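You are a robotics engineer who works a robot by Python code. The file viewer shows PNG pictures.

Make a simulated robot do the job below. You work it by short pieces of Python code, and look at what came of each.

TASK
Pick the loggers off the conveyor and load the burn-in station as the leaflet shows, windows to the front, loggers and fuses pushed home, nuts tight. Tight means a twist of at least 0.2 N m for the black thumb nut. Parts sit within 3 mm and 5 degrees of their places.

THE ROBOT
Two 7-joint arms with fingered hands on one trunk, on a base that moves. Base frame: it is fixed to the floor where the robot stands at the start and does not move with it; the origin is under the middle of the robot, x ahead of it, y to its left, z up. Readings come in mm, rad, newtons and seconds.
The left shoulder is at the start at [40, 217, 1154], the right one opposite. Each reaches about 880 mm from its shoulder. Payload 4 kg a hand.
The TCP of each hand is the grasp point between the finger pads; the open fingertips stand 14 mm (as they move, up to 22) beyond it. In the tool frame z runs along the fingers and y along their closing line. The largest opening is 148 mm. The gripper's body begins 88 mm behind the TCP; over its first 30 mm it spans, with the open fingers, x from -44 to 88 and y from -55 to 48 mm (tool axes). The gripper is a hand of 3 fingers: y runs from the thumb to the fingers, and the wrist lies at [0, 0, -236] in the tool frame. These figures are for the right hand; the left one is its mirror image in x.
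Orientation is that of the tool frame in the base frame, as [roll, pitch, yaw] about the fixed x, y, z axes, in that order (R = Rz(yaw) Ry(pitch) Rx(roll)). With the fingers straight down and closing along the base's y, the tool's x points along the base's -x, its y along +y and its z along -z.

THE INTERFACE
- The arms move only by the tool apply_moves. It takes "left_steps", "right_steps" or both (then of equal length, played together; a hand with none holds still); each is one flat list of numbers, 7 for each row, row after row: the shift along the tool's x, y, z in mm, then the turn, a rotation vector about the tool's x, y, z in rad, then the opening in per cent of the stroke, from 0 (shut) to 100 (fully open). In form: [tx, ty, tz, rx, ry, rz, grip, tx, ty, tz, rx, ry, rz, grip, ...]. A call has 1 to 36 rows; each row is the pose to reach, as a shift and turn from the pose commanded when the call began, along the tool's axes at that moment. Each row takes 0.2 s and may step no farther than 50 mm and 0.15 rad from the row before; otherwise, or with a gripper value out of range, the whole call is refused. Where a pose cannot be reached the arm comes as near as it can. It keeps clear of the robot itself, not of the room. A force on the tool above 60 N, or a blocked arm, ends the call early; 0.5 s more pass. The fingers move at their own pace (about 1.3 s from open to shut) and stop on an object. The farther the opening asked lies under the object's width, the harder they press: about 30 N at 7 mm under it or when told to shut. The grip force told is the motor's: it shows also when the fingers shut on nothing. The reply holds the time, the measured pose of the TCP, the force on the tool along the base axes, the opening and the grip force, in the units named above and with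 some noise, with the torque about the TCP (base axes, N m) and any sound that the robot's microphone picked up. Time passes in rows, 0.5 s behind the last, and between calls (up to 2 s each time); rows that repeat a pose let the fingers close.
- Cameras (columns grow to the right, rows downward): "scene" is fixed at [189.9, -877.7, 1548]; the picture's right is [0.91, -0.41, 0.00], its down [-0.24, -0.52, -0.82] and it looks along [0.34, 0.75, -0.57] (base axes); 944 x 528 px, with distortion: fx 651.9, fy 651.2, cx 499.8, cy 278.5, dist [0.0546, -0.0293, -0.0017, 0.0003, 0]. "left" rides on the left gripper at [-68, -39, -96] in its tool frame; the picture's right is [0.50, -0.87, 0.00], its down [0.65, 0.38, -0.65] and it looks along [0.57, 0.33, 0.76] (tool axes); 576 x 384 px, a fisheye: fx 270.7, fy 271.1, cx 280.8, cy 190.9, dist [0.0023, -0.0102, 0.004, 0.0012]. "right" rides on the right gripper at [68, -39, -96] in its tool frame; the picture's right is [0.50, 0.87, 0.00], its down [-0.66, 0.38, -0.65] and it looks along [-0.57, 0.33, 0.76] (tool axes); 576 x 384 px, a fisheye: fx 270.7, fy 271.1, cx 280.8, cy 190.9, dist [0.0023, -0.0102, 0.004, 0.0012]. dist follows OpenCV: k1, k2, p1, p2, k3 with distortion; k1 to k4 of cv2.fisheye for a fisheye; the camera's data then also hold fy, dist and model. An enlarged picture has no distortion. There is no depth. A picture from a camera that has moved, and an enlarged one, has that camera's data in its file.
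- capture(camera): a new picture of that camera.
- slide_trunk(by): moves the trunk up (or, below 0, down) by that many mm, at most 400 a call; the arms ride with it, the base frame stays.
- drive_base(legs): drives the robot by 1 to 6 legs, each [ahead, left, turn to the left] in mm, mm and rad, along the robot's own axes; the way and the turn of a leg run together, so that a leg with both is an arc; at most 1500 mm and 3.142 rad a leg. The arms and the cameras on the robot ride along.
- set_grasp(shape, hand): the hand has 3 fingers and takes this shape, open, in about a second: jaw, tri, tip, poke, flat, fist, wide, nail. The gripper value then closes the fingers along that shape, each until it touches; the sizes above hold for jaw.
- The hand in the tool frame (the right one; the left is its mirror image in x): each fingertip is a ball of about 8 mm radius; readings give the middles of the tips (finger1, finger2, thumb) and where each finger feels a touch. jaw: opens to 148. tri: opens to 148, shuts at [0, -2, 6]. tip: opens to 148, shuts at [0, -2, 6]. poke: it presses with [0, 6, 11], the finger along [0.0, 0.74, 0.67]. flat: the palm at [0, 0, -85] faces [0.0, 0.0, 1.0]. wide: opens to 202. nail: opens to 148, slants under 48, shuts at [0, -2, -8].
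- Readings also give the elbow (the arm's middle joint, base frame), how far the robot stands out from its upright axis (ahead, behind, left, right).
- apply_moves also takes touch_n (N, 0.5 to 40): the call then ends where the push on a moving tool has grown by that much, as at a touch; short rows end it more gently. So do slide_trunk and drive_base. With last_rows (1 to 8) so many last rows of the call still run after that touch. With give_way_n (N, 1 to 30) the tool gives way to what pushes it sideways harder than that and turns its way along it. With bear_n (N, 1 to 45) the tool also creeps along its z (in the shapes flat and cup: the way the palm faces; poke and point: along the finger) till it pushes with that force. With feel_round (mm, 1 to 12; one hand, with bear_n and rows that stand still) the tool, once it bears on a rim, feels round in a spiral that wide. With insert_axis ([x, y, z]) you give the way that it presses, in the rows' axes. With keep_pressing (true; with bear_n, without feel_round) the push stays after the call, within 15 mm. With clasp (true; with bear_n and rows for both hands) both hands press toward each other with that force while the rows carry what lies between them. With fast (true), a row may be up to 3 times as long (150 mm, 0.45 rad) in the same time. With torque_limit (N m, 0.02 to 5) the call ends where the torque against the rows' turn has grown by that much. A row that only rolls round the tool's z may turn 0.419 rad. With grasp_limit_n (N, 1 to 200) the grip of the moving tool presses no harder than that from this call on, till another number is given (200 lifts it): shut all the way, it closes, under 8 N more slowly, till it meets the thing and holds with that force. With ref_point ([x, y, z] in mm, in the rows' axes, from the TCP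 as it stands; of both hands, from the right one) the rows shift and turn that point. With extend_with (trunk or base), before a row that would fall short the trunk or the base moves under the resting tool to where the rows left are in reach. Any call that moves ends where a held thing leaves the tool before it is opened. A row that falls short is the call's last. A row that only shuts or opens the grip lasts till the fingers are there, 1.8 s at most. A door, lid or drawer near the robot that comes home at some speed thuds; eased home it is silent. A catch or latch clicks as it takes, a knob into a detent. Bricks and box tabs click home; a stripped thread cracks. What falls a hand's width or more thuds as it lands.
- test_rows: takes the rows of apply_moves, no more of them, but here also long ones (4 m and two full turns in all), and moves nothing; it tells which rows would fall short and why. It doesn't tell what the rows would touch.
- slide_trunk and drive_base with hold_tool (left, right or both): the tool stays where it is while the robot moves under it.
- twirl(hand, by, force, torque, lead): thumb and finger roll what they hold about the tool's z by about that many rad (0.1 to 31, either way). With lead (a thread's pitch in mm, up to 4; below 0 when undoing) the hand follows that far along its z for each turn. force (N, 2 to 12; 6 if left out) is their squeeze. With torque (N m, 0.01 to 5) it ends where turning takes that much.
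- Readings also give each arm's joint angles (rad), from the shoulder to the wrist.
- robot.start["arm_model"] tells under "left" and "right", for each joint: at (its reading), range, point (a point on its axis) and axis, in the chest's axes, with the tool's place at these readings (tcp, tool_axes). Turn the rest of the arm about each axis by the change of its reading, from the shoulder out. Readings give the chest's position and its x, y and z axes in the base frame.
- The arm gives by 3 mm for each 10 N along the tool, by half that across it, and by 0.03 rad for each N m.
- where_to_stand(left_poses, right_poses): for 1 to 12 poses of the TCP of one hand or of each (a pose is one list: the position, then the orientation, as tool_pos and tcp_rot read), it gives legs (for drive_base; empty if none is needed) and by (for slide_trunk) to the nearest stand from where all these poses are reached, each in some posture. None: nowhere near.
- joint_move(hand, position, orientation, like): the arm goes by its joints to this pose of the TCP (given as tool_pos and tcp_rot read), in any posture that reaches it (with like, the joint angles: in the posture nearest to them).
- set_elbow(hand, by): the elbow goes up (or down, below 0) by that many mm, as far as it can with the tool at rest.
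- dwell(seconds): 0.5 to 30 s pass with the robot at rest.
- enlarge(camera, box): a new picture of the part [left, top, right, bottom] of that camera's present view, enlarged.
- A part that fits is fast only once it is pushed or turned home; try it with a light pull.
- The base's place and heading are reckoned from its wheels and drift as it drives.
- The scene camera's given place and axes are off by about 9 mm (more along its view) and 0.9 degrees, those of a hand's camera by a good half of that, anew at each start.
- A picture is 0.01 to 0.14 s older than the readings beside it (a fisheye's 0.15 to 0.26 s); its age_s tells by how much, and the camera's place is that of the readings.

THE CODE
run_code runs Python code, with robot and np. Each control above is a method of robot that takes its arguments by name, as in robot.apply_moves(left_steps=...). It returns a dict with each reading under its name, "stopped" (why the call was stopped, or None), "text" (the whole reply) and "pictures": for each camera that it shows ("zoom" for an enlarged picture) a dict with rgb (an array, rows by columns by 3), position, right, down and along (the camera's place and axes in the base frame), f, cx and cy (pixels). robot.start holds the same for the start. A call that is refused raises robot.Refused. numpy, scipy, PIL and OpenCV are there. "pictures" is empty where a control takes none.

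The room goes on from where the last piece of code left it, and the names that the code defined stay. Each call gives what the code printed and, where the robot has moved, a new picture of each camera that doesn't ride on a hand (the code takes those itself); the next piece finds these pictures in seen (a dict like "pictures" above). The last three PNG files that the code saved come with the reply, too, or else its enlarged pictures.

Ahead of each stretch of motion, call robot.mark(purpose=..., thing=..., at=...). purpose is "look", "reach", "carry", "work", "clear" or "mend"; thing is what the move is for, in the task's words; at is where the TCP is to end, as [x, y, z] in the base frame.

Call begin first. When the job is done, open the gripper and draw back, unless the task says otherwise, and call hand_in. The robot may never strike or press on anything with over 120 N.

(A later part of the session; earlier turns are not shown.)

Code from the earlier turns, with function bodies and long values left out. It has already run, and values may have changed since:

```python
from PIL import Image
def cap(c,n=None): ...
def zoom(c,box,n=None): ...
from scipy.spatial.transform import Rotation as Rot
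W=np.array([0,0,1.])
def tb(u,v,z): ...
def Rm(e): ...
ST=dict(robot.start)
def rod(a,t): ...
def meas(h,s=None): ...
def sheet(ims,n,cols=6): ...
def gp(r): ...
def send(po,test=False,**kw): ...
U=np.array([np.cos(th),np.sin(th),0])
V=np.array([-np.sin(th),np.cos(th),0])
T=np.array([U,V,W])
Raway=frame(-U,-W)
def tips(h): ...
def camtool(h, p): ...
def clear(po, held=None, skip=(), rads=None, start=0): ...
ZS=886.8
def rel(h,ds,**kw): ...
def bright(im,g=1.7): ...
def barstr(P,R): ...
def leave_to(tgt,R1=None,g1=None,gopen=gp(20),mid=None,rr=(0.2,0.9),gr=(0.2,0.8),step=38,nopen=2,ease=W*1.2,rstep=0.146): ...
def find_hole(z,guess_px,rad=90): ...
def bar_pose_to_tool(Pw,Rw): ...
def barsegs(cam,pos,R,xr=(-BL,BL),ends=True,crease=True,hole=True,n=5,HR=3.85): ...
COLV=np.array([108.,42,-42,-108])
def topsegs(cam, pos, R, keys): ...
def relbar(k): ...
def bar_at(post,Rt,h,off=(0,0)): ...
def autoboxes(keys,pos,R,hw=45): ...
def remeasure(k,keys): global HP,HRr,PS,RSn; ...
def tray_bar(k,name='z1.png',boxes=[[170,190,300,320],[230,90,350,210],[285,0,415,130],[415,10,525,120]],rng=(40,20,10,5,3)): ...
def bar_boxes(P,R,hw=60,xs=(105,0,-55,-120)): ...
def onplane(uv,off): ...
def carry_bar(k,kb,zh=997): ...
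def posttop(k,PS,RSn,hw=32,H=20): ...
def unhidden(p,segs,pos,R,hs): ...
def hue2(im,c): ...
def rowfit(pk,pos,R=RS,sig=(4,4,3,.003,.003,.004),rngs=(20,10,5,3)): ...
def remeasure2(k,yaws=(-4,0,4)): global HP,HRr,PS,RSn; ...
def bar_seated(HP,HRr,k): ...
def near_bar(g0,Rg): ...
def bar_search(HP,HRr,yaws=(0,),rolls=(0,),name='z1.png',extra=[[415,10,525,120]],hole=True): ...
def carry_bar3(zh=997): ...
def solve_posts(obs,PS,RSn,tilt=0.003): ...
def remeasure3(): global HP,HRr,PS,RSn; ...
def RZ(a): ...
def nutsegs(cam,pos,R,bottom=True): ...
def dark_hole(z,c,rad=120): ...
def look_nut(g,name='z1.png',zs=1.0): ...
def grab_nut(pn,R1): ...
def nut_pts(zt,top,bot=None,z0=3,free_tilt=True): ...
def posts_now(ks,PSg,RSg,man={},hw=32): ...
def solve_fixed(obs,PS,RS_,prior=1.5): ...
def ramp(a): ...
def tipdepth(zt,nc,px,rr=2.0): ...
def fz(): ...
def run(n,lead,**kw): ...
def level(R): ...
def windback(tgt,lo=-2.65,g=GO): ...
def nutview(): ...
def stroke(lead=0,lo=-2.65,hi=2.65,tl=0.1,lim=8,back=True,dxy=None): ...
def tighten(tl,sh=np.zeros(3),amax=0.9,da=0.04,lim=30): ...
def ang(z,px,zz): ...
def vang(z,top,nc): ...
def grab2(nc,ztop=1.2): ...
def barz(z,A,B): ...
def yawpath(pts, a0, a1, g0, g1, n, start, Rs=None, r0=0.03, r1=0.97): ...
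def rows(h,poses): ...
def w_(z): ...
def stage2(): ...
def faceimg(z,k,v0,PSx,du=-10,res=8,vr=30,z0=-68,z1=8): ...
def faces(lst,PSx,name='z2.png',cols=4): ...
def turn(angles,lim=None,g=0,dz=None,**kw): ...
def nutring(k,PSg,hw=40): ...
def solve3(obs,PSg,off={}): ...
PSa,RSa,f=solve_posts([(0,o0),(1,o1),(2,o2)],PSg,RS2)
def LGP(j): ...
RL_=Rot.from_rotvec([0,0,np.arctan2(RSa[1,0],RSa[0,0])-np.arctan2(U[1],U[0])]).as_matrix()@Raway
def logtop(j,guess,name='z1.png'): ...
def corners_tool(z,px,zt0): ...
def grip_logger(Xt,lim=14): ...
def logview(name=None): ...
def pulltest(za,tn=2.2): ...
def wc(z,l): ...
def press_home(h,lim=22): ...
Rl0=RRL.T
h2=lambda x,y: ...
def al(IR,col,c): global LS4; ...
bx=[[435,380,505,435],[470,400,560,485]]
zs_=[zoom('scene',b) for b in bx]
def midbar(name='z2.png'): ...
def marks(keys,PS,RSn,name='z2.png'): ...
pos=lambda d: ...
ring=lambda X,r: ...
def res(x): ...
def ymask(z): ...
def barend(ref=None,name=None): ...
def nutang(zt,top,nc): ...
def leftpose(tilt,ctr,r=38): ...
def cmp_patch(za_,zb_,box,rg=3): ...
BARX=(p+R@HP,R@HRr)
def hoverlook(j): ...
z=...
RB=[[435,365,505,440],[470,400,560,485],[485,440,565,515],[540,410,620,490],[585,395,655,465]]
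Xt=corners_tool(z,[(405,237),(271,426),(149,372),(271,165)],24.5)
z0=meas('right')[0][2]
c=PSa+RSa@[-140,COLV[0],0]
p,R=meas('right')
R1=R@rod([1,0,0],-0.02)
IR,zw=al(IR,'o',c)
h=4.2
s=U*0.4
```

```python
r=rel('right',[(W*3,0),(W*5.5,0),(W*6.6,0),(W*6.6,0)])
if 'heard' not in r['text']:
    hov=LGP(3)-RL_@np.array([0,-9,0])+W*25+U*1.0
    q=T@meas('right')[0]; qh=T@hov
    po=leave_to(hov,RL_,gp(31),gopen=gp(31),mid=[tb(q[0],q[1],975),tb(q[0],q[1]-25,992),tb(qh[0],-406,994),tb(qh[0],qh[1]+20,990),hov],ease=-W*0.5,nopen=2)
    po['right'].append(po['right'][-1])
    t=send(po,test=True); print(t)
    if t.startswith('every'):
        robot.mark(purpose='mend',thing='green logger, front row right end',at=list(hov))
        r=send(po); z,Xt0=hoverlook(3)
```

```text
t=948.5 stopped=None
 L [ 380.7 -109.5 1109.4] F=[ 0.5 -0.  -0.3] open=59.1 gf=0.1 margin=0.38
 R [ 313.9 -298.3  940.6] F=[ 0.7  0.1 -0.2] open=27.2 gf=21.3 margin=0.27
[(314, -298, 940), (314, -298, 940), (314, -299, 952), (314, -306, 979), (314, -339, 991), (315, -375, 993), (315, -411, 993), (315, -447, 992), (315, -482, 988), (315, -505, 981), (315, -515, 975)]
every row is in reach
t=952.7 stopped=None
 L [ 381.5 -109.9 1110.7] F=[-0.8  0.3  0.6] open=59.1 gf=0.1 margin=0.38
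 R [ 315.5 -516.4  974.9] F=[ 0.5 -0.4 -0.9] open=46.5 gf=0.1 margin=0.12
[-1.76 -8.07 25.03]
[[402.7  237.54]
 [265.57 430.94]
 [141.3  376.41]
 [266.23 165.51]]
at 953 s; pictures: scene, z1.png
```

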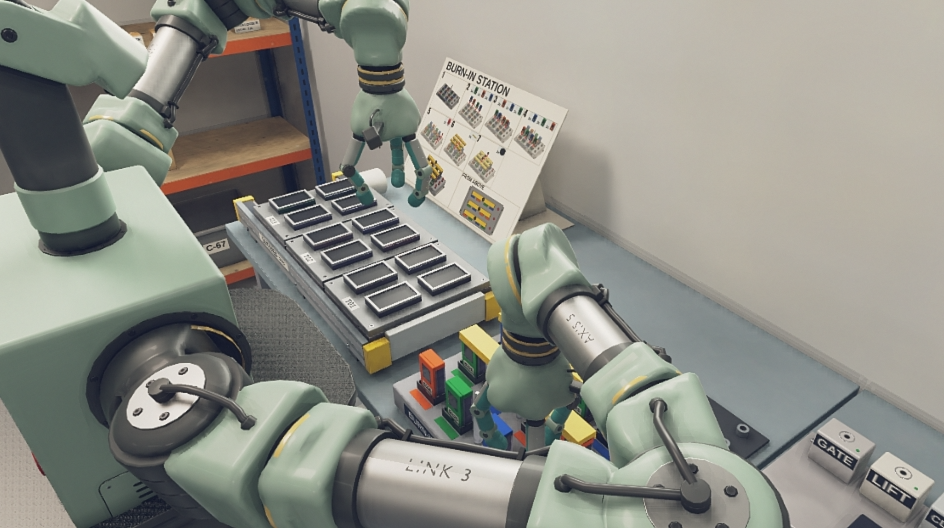

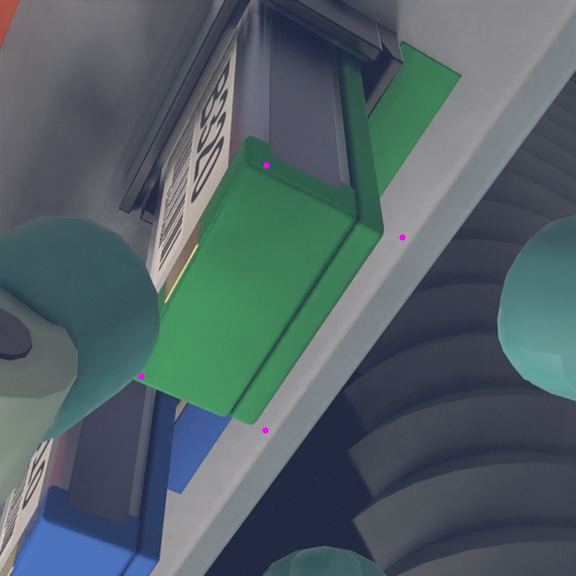

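```python
cap('scene'); RB0=[[400,340,480,420],[450,318,520,385]]; REF0=[zoom('scene',b) for b in RB0]
Xt=corners_tool(z,[(384,231),(251,425),(125,371),(244,160)],25.3)
r=grip_logger(Xt+np.array([0,0.3,0]),lim=16); z0=meas('right')[0][2]
r=rel('right',[(W*h_,0) for h_ in (0.5,2,3.7,5)],touch_n=4,grasp_limit_n=22); tips('right'); print('rose',meas('right')[0][2]-z0)
c=PSa+RSa@[-140,COLV[3],0]; c[2]=ZS
IR,zw=al((np.array([0,-9,-7.5])-Rl0@[32,0,-10],Rl0),'g',c)
```

```text
top in tool [ -2.53 -10.32  25.43] yaw -0.533706135154822 [-0.5 -0.3 -0.2  0.3  0.1  0.4  0.5 -0.3  0.1]
t=955.8 stopped=None
 L [ 381.4 -109.7 1110.8] F=[0.3 0.1 0. ] open=59.1 gf=0.0 margin=0.38
 R [ 317.8 -511.9  943.2] F=[0.7 0.5 1.1] open=25.2 gf=11.2 margin=0.10
  >> left_mean force: [0.01, 0.09, 0.2]
  >> right_mean force: [0.28, 0.09, 0.3]
right tips [[8.6, 8.5, 3.0], [-8.2, 8.0, 2.7], [0.5, -23.0, 5.7]] {'right_touch': [[9.2, 3.0, 2.6], [-7.4, 2.6, 3.2], [0.3, -16.7, 5.9]]}
t=957.1 stopped=None
 L [ 381.7 -109.8 1110.7] F=[-0.3  0.2 -0.5] open=59.1 gf=0.1 margin=0.38
 R [ 317.8 -512.6  946.9] F=[-0.4 -0.1 -0.8] open=25.8 gf=15.6 margin=0.11
right tips [[9.4, 6.4, 2.9], [-8.3, 6.8, 2.9], [0.2, -22.9, 5.2]] {'right_touch': [[9.0, 2.2, 4.4], [-8.7, 1.5, 3.4], [0.4, -17.6, 5.2]]}
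rose 3.699999999999932
in right hand [-1.31  4.91 25.34] rot [-45.04 -26.25   1.69] 100/-0.3 50/0.3 100/-0.3 100/-0.2 0/9.0 83/-0.5 100/-0.2 lid end [-22.   15.8]
bottom minus socket floor [-2.34  4.34  2.33] top [ 1.09  2.34 66.21]
at 957 s; pictures: scene, z1.png
```

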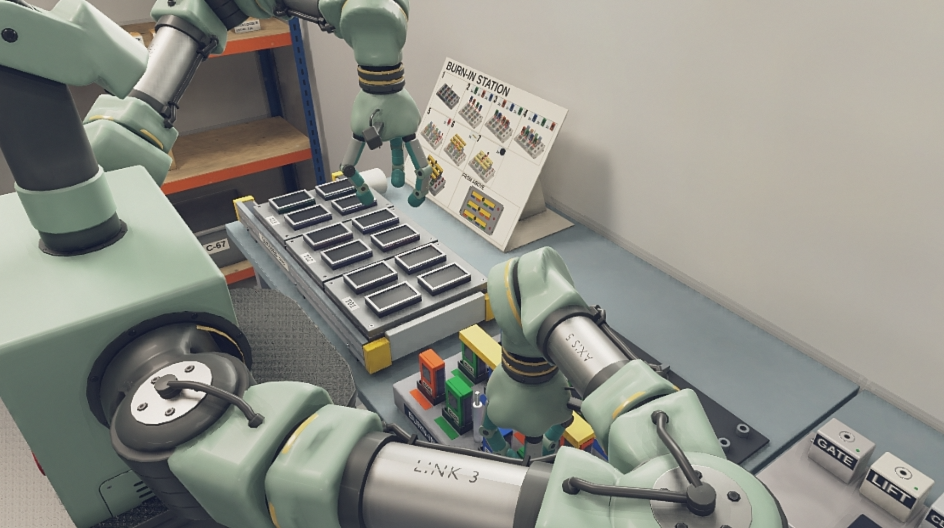

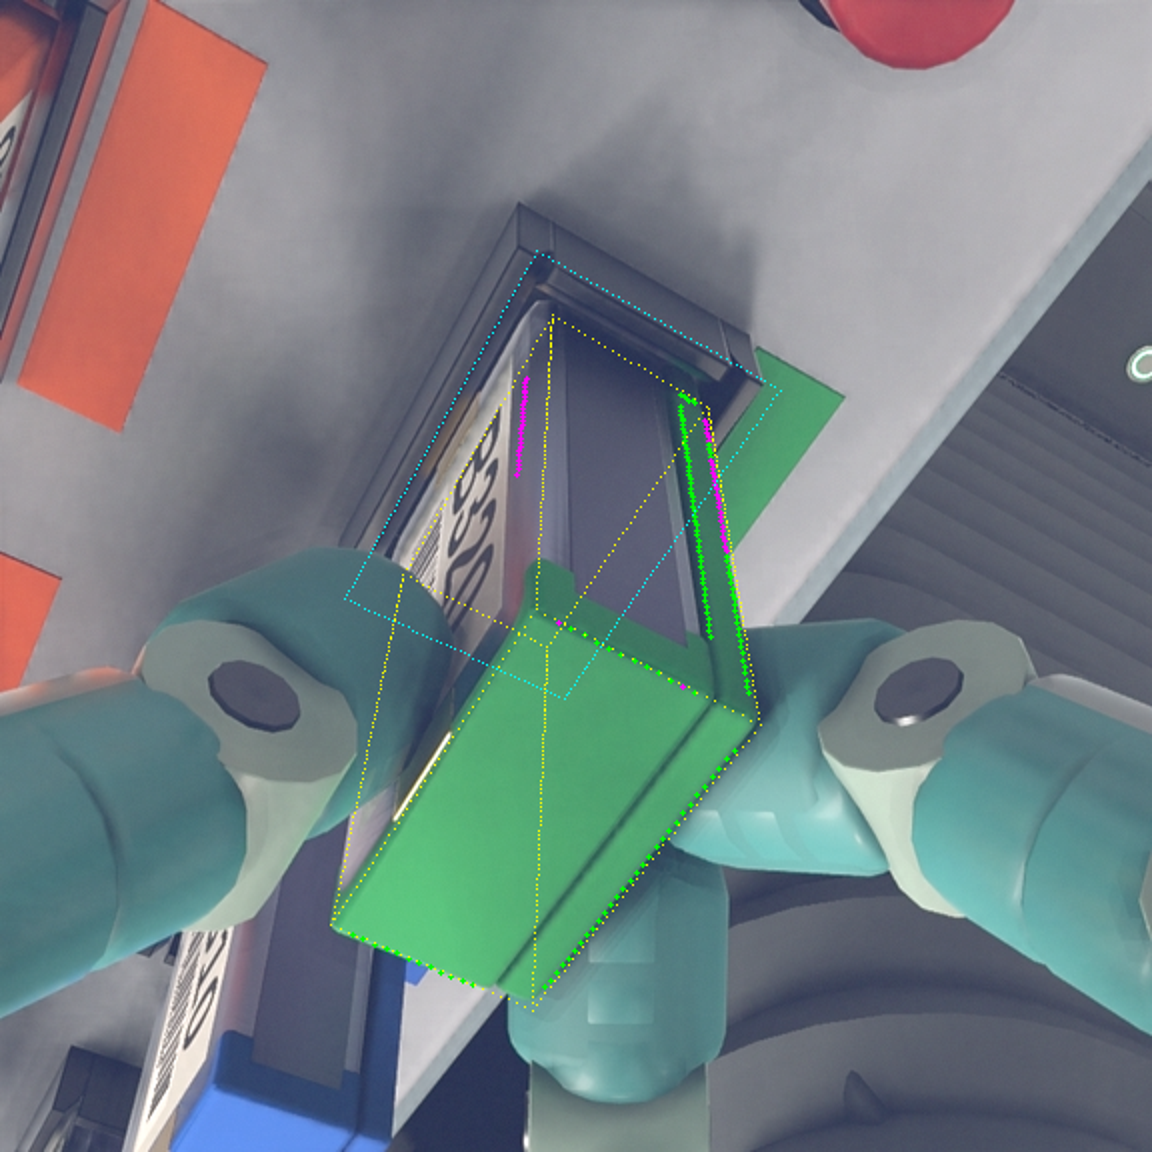

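```python
h=4.2; s=-U*0.5
r=rel('right',[(s+W*0.6,0)]+[(s-W*x,0) for x in(h*.45,h,h+2.2,h+4.4,h+6.2,h+7.5)],touch_n=22); tips('right'); print(ST['right_ft_torque']); zb=logview('z1.png')
```

```text
t=959.2 stopped=None
 L [ 380.7 -109.7 1110.6] F=[ 0.6 -0.1 -0.4] open=59.1 gf=0.0 margin=0.38
 R [ 315.8 -512.1  940.7] F=[-1.2 -0.2 13.9] open=26.3 gf=22.2 margin=0.10
  >> heard: snap
right tips [[9.4, 7.4, 2.4], [-8.3, 6.8, 2.9], [0.0, -22.4, 4.2]] {'right_touch': [[9.8, 2.3, 4.7], [-8.2, 1.1, 5.4], [-0.2, -17.4, 4.6]]}
[0.0, -0.07, 0.0]
at 959 s; pictures: scene, z1.png
```

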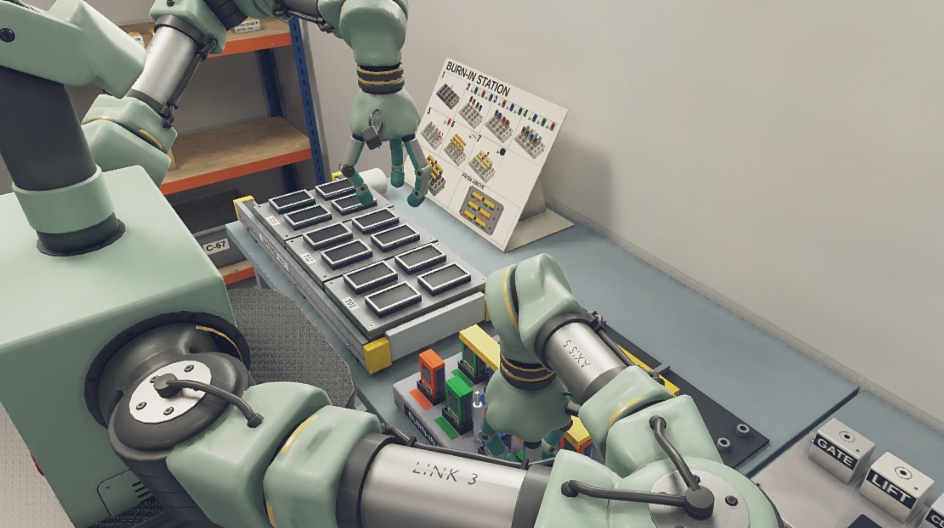

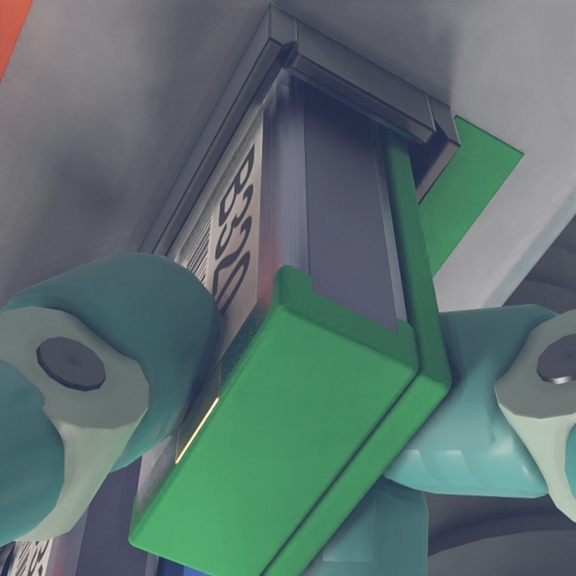

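```python
r=rel('right',[(W*3.5,0),(W*6.2,0),(W*7.3,0),(W*7.3,0)])
if 'heard' not in r['text']:
    Rg=Raway; gb=BARX[0]-Rg@np.array([0,-7.5,-3]); hov=gb+W*28
    q=T@meas('right')[0]; qh=T@hov
    po=leave_to(hov,Rg,gp(36),gopen=gp(31),mid=[tb(q[0],q[1],982),tb(q[0]+15,q[1]+4,1004),tb(430,-470,1008),tb(545,-395,1000),tb(qh[0],qh[1],950),hov],ease=-W*0.5,nopen=2,step=44)
    po['right'].append(po['right'][-1])
    t=send(po,test=True); cl=clear(po,start=4,skip=('station',)); print(t)
    if t.startswith('every') and cl>8:
        robot.mark(purpose='reach',thing='front clamp bar',at=list(hov))
        r=send(po); cap('right'); BP,BR=near_bar(*BARX)
        cap('scene'); zn=[zoom('scene',b) for b in bx]
        print('01 label',cmp_patch(zs_[0],zn[0],(262,262,368,420)),'02 top',cmp_patch(zs_[1],zn[1],(270,75,465,245)),'03 top',cmp_patch(zs_[1],zn[1],(475,285,685,480)))
```

```text
t=960.6 stopped=None
 L [ 381.4 -109.8 1110.2] F=[-0.4  1.1  0.5] open=59.1 gf=0.2 margin=0.38
 R [ 317.4 -512.3  941.8] F=[-1.4  0.4 -3.3] open=25.6 gf=21.8 margin=0.10
[(317, -512, 941), (317, -512, 941), (318, -512, 953), (320, -512, 977), (342, -504, 1002), (381, -489, 1006), (419, -472, 1007), (456, -452, 1006), (491, -430, 1004), (526, -407, 998), (559, -386, 984), (585, -370, 956), (595, -364, 927), (598, -363, 906), (598, -362, 895)]
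clearance [(14.0, 'r:bar0', 15), (15.3, 'r:pn2', 8), (15.3, 'r:post2', 8), (20.3, 'r:sb1', 4), (22.4, 'r:L03', 4)] rows 16
every row is in reach
t=966.3 stopped=None
 L [ 381.  -107.3 1110.1] F=[ 0.5 -0.3 -0.3] open=59.1 gf=0.1 margin=0.38
 R [ 597.6 -363.3  895.3] F=[-0.1 -0.1  0.4] open=55.0 gf=0.0 margin=0.68
uvz [ 606.1 -364.4  871.5] yaw 0.79 pitch(+V up) 0.09 roll(top to +U) 0.32 ['100/0.5 100/-0.6 100/0.2 100/0.1 100/0.3 100/0.5 100/0.0 100/-0.2', '100/-0.1 97/-0.0 100/-0.4 100/0.0 97/1.2 100/-0.4 100/0.3 100/0.5 100/0.3 100/0.5 100/0.4 100/0.4 100/0.3 100/0.5 100/0.3 100/-0.1 100/1.0 100/0.5', '100/-0.1 100/-0.1 91/-0.5 100/0.5', '100/0.8 100/0.3 100/0.3 100/0.7 100/-0.0 100/-0.1']
01 label (array([-0., -0.]), 0.02) 02 top (array([-0. ,  0.1]), 0.05) 03 top (array([-0. , -0.1]), 0.06)
at 966 s; pictures: scene, z1.png
```

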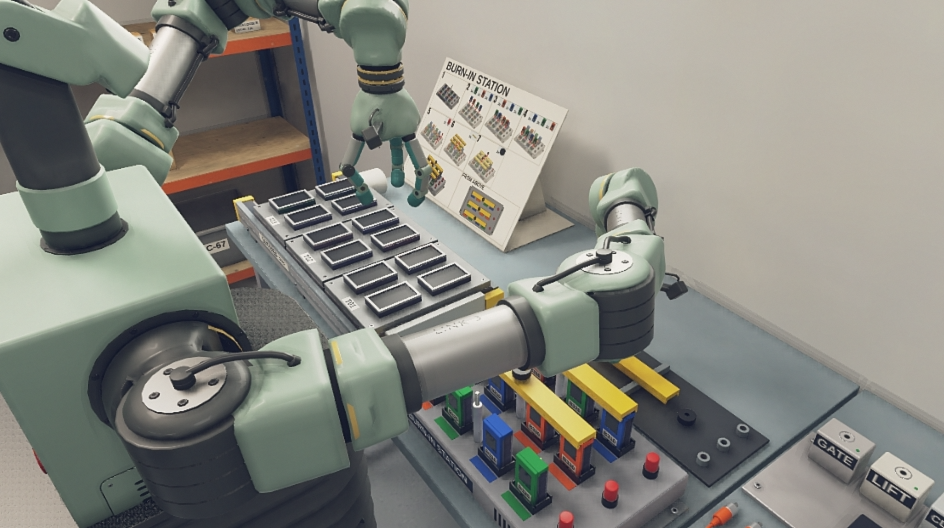

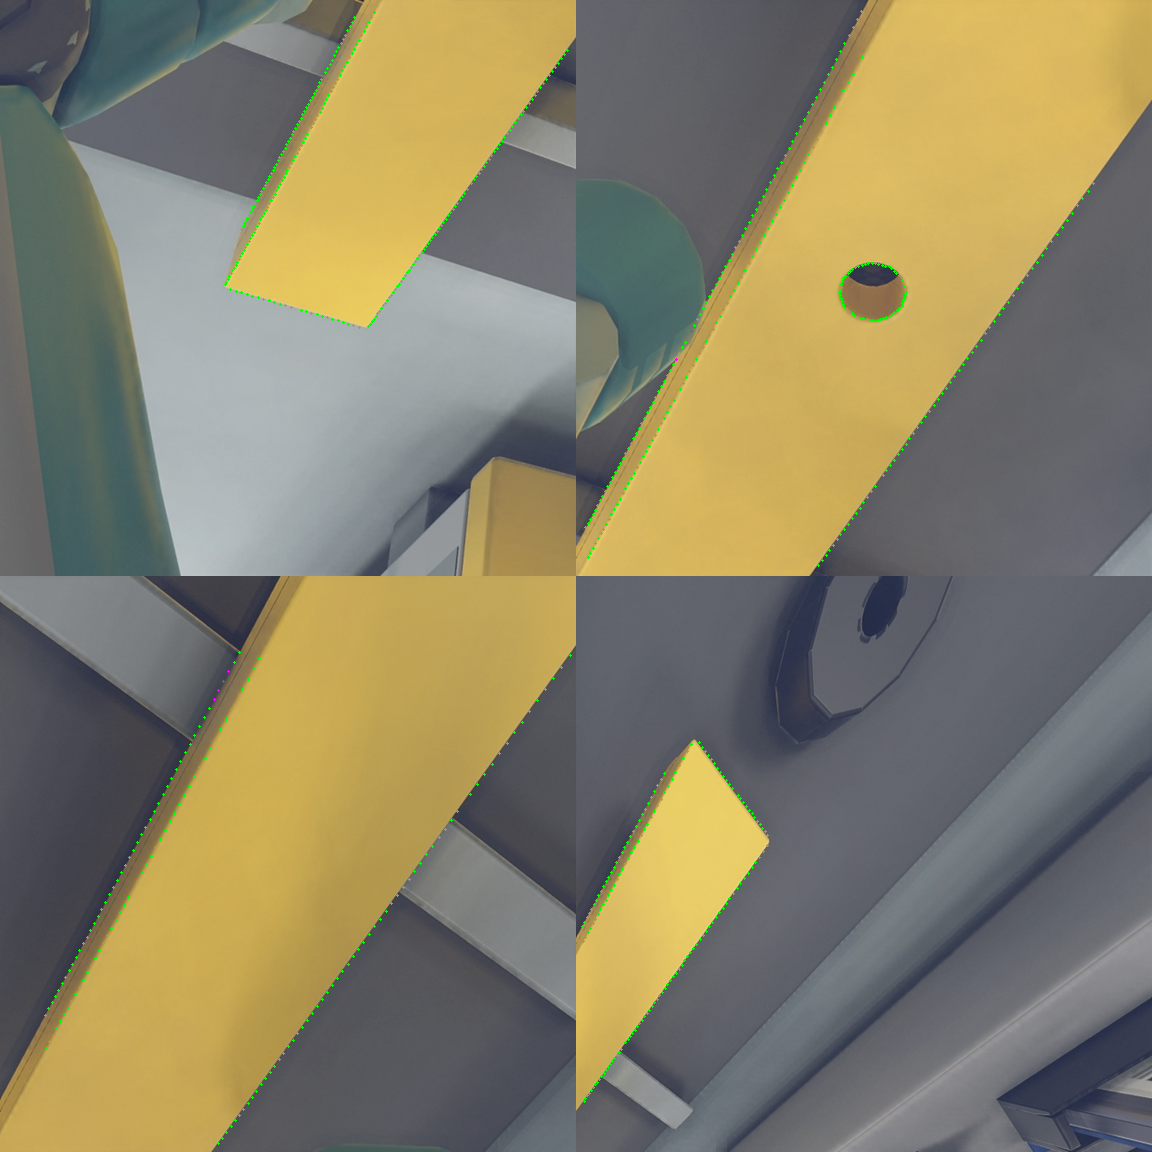

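```python
x_=T@BR[:,0]; yawb=np.arctan2(-x_[0],x_[1])
Rg=rod([0,0,1],yawb)@Raway; gb=BP-Rg@np.array([0,-7.5,-3]); p,R=meas('right'); d=gb-p; lat=d-W*(d@W); dz=d@W; print(T@d)
robot.mark(purpose='reach',thing='front clamp bar',at=list(gb)); g=gp(36)
po={'right':[(p+lat*a+W*dz*b,Rg,g) for a,b in((.6,.15),(1,.45),(1,.78),(1,.95),(1,1))]+[(gb,Rg,0)]*3}
r=send(po,grasp_limit_n=9.5); tips('right')
p,R=meas('right'); HP,HRr=bar_search(R.T@(BP-p),R.T@BR)
PS,RSn=PSa.copy(),rod([0,0,1],np.radians(0.3))@RSa; PS=PSa+RSa@[-140,0,0]-RSn@[-140,0,0]
# expect the bar to settle in the grip as it did last time
HP=HP+np.array([-0.6,-1.5,-0.5]); HRr=rod([0,0,1],np.radians(0.8))@rod([1,0,0],np.radians(0))@HRr
po,cl,tgt,R1,ok=carry_bar3(zh=994); po['right']+=[po['right'][-1]]*2
if ok and abs(HP[0])<3 and sum(t is not None for t in ST['right_touch'])==3:
    robot.mark(purpose='carry',thing='front clamp bar',at=list(tgt))
    r=send(po); tips('right'); cap('right')
    HP,HRr=bar_search(HP,HRr,yaws=(-2,0,2))
    obs,ims=posts_now([1,2],PS,RSn); sheet(ims,'z2.png',2)
```

```text
[  1.06  -1.2  -26.81]
t=969.3 stopped=None
 L [ 380.9 -107.4 1110.1] F=[-0.2  0.4  0.2] open=59.1 gf=0.0 margin=0.38
 R [ 598.1 -362.1  870.3] F=[-0.4  0.3 -0.3] open=33.8 gf=9.6 margin=0.68
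  >> left_mean force: [0.01, 0.22, -0.02]
  >> right_mean force: [-0.23, -0.02, 0.41]
right tips [[15.0, 11.0, 3.5], [-13.6, 11.0, 3.5], [0.1, -29.3, 6.5]] {'right_touch': [[15.4, 5.7, 3.3], [-13.2, 6.6, 5.2], [0.9, -23.9, 6.3]]}
in tool [ 0.9  -8.6  -2.72] | world uvz [ 606.8 -362.9  873. ] yaw 0.55 pitch(+V up) 0.12 roll(top to +U) 2.75 [94]
[(598, -362, 880), (599, -362, 900), (601, -362, 930), (598, -366, 966), (575, -372, 992), (540, -377, 1002), (504, -383, 1007), (468, -388, 1010), (432, -395, 1010), (396, -400, 1010), (362, -404, 1008), (337, -406, 1002), (321, -406, 994), (313, -406, 990)]
clearance [(5.9, 'held:post0', 13), (9.0, 'r:post0', 13), (17.5, 'r:pn1', 11), (18.6, 'r:post1', 11), (19.5, 'r:pn2', 7)] rows 14
every row is in reach
t=972.6 stopped=None
 L [ 381.3 -109.2 1109.3] F=[ 0.4 -0.3 -0.2] open=59.1 gf=0.1 margin=0.38
 R [ 313.1 -407.3  988.6] F=[ 0.6 -0.6 -0.5] open=33.6 gf=9.5 margin=0.09
  >> left_mean force: [0.45, 0.02, -0.13]
  >> right_mean force: [-0.33, -0.04, -0.58]
right tips [[12.0, 10.3, 2.8], [-11.2, 11.4, 3.8], [0.1, -29.3, 6.5]] {'right_touch': [[11.6, 4.9, 3.0], [-10.8, 4.6, 3.7], [0.2, -24.5, 6.5]]}
in tool [ 1.23 -9.71 -2.84] | world uvz [ 322.7 -408.3  991.9] yaw 1.79 pitch(+V up) 0.21 roll(top to +U) 1.76 [93, 93, 93]
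post 1 tip rel. model [-1.54  1.39  0.  ] score 9.3
post 2 tip rel. model [-1.23  1.63  0.  ] score 5.1
at 973 s; pictures: scene, z1.png, z2.png
```

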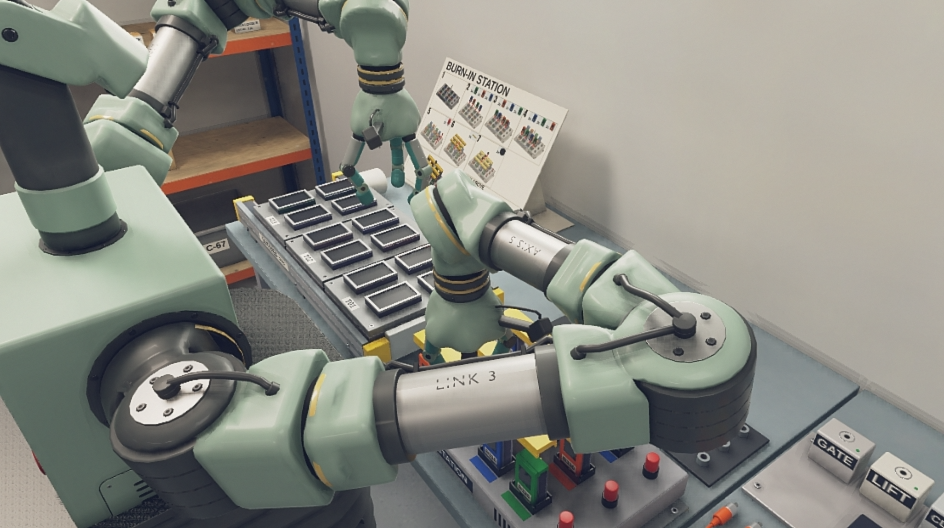

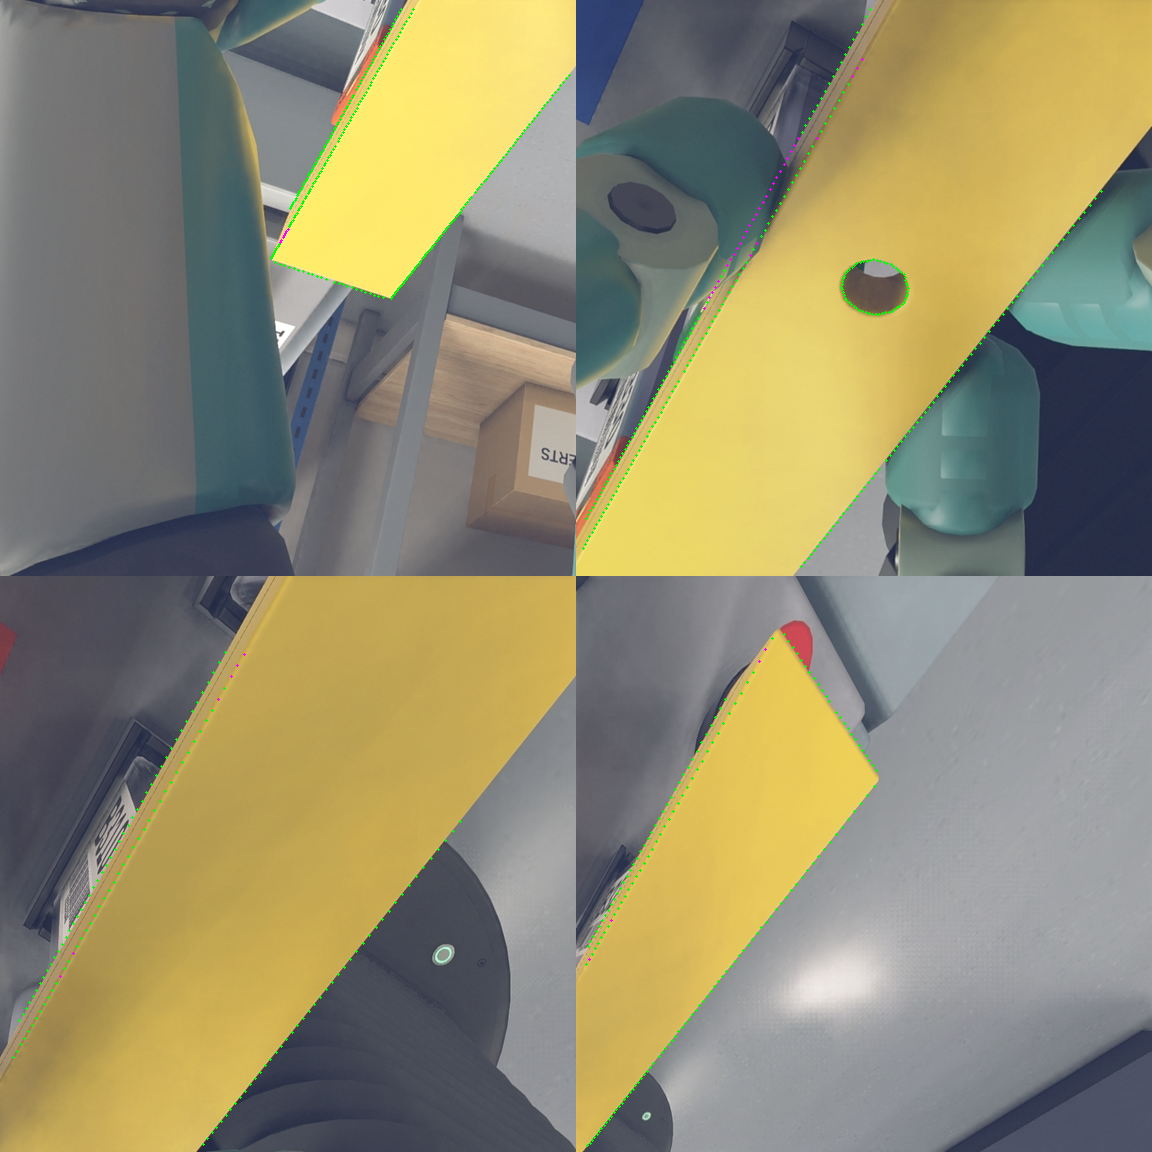

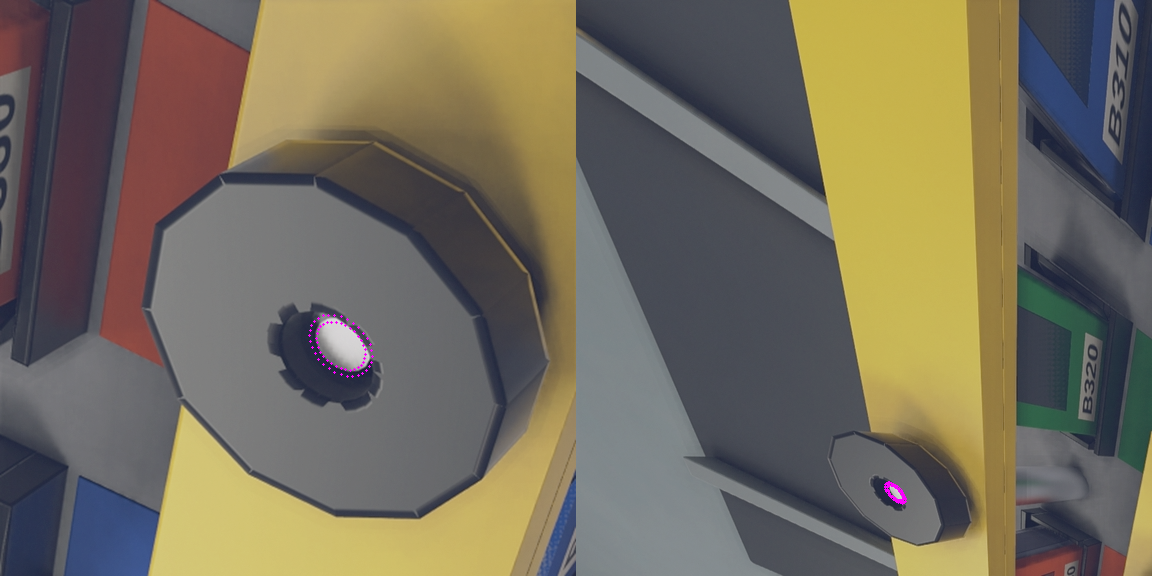

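```python
PS,RSn,f=solve_posts(obs,PS,RSn); print('station',barstr(PS,np.array([RSn[:,1],-RSn[:,0],RSn[:,2]]).T),np.round(f,1))
post,Rt=relbar(0); a=bar_at(post,Rt,23.5); p,R=meas('right'); Rh=R@Rot.from_rotvec(Rot.from_matrix(R.T@a[1]).as_rotvec()*0.6).as_matrix()
po={'right':[(p+(a[0]-p)*0.45,Rh,0),(p+(a[0]-p)*0.85,a[1],0),a,a,a]}
t=send({'right':po['right']+[bar_at(post,Rt,0)]},test=True); print(t)
if t.startswith('every'):
    r=send(po); cap('right')
    HP,HRr=bar_search(HP,HRr)
    obs,ims=posts_now([1],PS,RSn); sheet(ims,'z2.png',2)
    mk_=marks([(1,1),(1,2)],PS,RSn,'z3.png'); relbar(0)
```

```text
station uvz [ 461.3 -404.2  950.3] yaw 0.52 pitch(+V up) -0.00 roll(top to +U) -0.03 [ 0.  -0.2  0.4 -0.1  0.1  0.2 -0.4]
hole bottom rel. post axis / logger top [ 1.07 -2.87 33.71] turn needed (about u,v,z) [-0.19 -1.79 -1.27]
every row is in reach
t=973.7 stopped=None
 L [ 381.3 -109.2 1109.4] F=[ 0.5 -0.   0.2] open=59.1 gf=0.0 margin=0.38
 R [ 312.3 -403.9  979.5] F=[-0.7  0.6 -0.5] open=33.6 gf=10.4 margin=0.06
  >> left_mean force: [0.33, -0.05, 0.16]
  >> right_mean force: [-0.04, 0.01, -0.91]
in tool [ 1.24 -9.74 -2.86] | world uvz [ 321.7 -405.2  983.1] yaw 0.28 pitch(+V up) 0.25 roll(top to +U) 0.47 [93]
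post 1 tip rel. model [1.92 0.09 0.  ] score 9.1
(1, 1) [208. 120.]
(1, 1) [ 1.84 -0.47 -0.  ] 100/-0.0 100/0.0 0/9.0
(1, 2) [253.  26.]
(1, 2) [1.7  0.14 0.  ] 100/-0.0 85/-0.0 0/9.0
hole bottom rel. post axis / logger top [ 0.36  0.24 24.88] turn needed (about u,v,z) [-0.25 -0.5   0.24]
at 974 s; pictures: scene, z1.png, z2.png, z3.png
```

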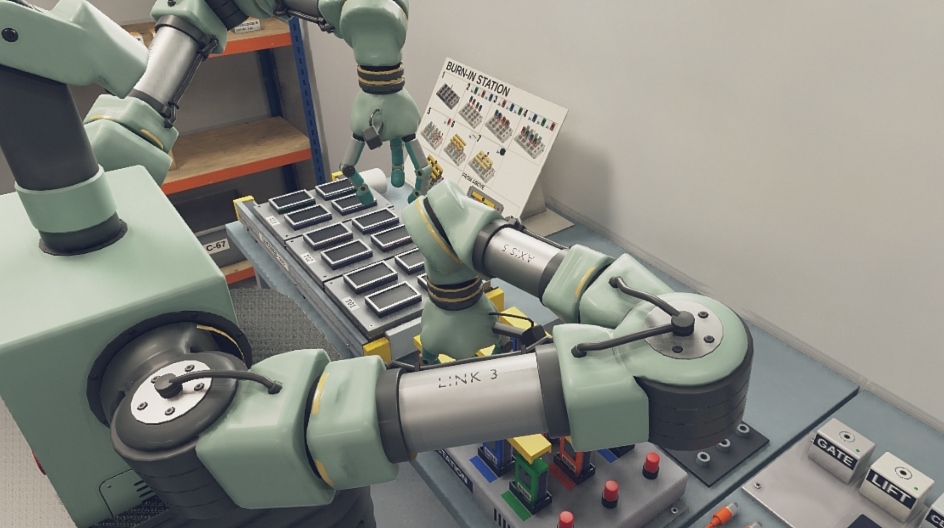

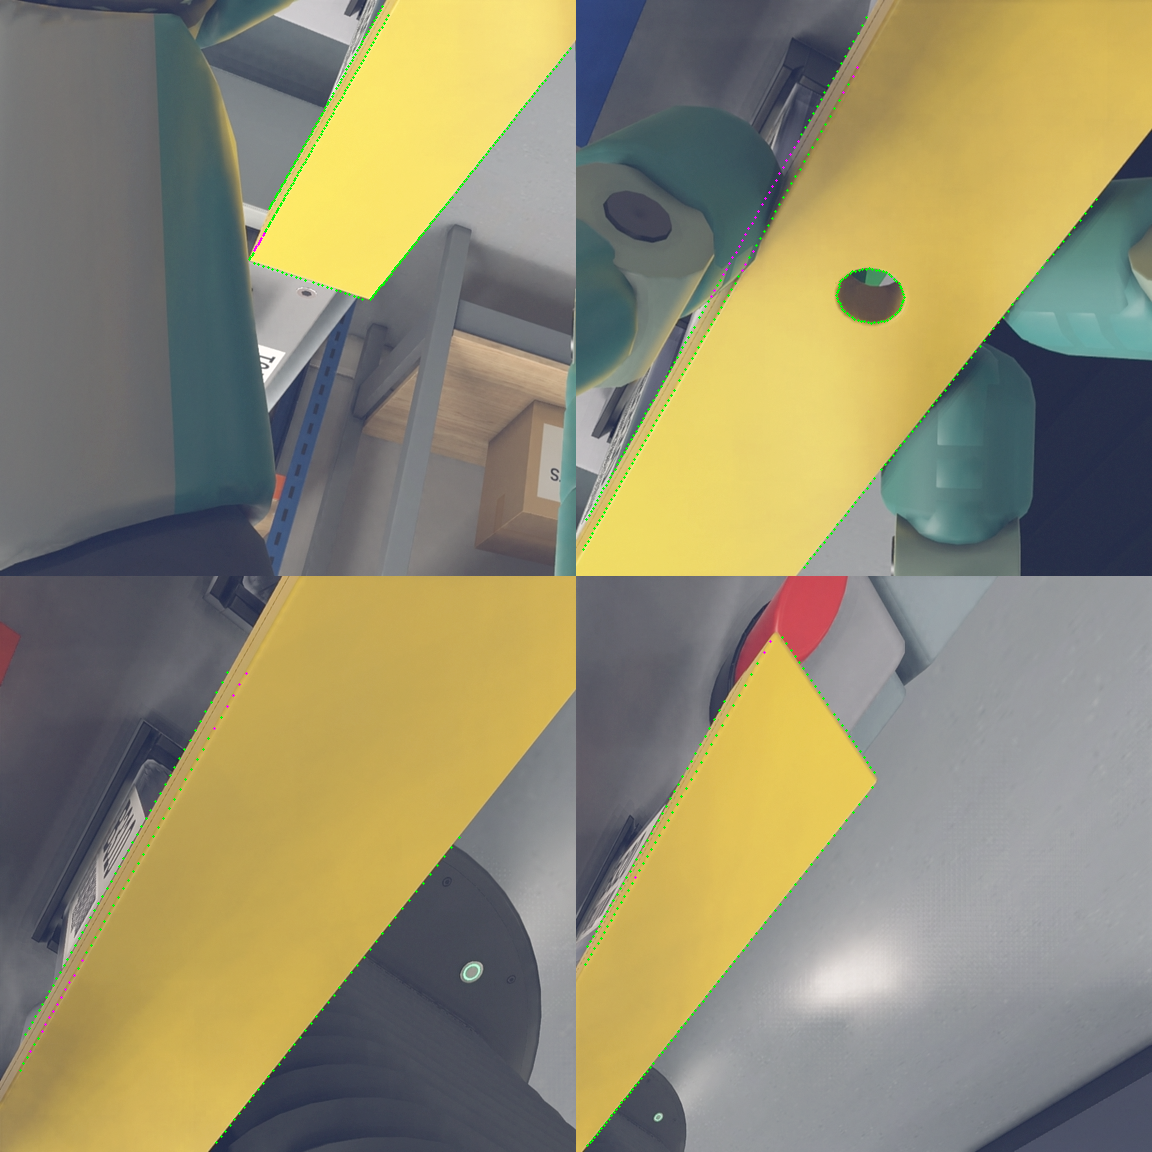

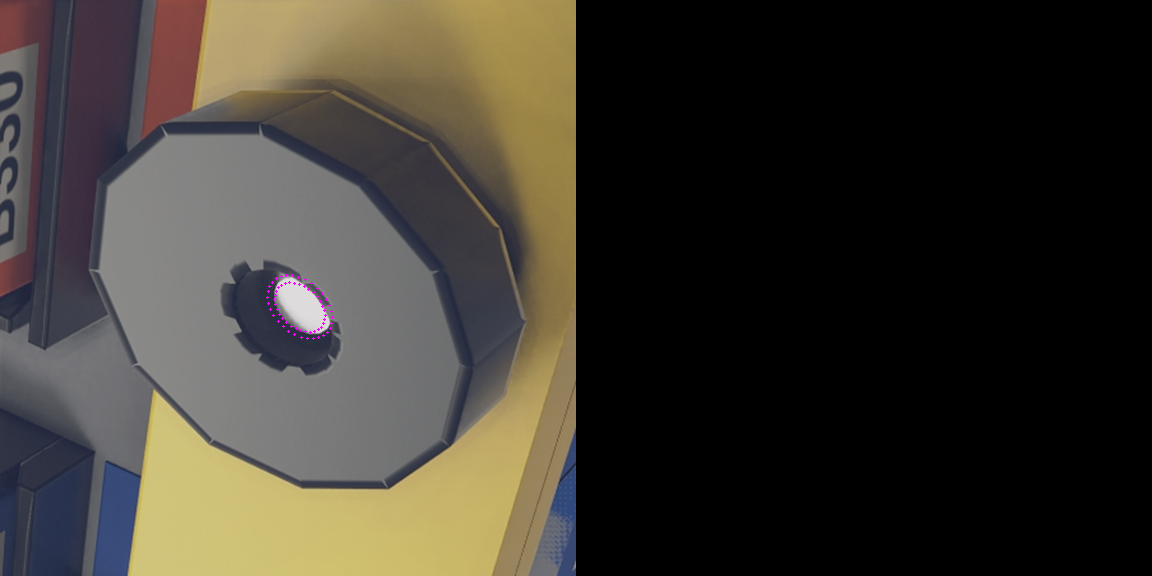

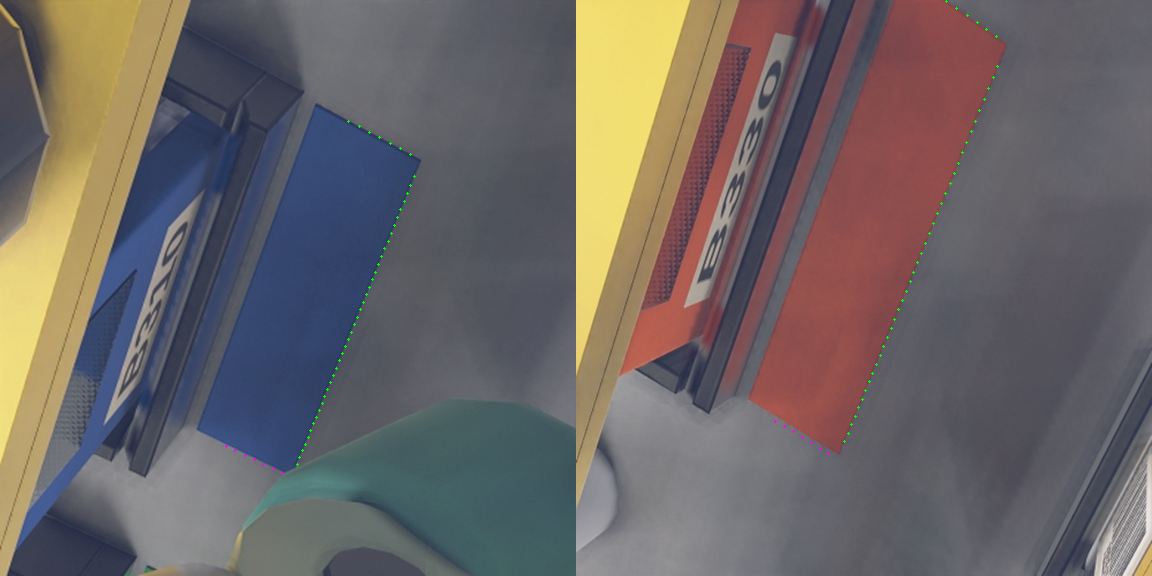

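```python
PS=PS+RSn@[1.5,-0.3,0]; post,Rt=relbar(0); Rt=rod(V,np.radians(0.4))@Rt
po={'right':[bar_at(post,Rt,h) for h in (22.5,21,19,16,13,10,8)]}; po['right'].append(po['right'][-1])
t=send(po,test=True); print(t)
if t.startswith('every'):
    robot.mark(purpose='carry',thing='front clamp bar',at=list(bar_at(post,Rt,0)[0]))
    r=send(po,touch_n=3); cap('right'); tips('right'); print(ST['right_ft_torque']); relbar(0)
    z=camtool('right',zoom('right',[245,150,305,210])); Image.fromarray(bright(z['rgb'],1.3)).save('z2.png'); HP,HRr=bar_search(HP,HRr,hole=False)
```

```text
hole bottom rel. post axis / logger top [-1.14  0.54 24.88] turn needed (about u,v,z) [-0.25 -0.5   0.24]
every row is in reach
t=975.7 stopped=None
 L [ 381.2 -109.2 1109.4] F=[-0.5  0.1  0.2] open=59.1 gf=0.1 margin=0.38
 R [ 314.2 -406.1  963.6] F=[-0.4 -0.2 -0.5] open=33.4 gf=9.7 margin=0.05
right tips [[12.0, 11.6, 2.5], [-11.3, 11.0, 4.2], [0.1, -29.3, 6.5]] {'right_touch': [[12.5, 5.3, 3.3], [-10.9, 5.0, 4.0], [-0.1, -23.7, 5.5]]}
[-0.02, 0.0, 0.03]
hole bottom rel. post axis / logger top [ 0.78 -1.53  9.06] turn needed (about u,v,z) [ 0.15 -0.1  -0.44]
in tool [ 1.27 -9.69 -2.95] | world uvz [ 323.6 -407.3  967.3] yaw 0.92 pitch(+V up) -0.66 roll(top to +U) 0.22 [84]
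at 976 s; pictures: scene, z2.png, z1.png
```

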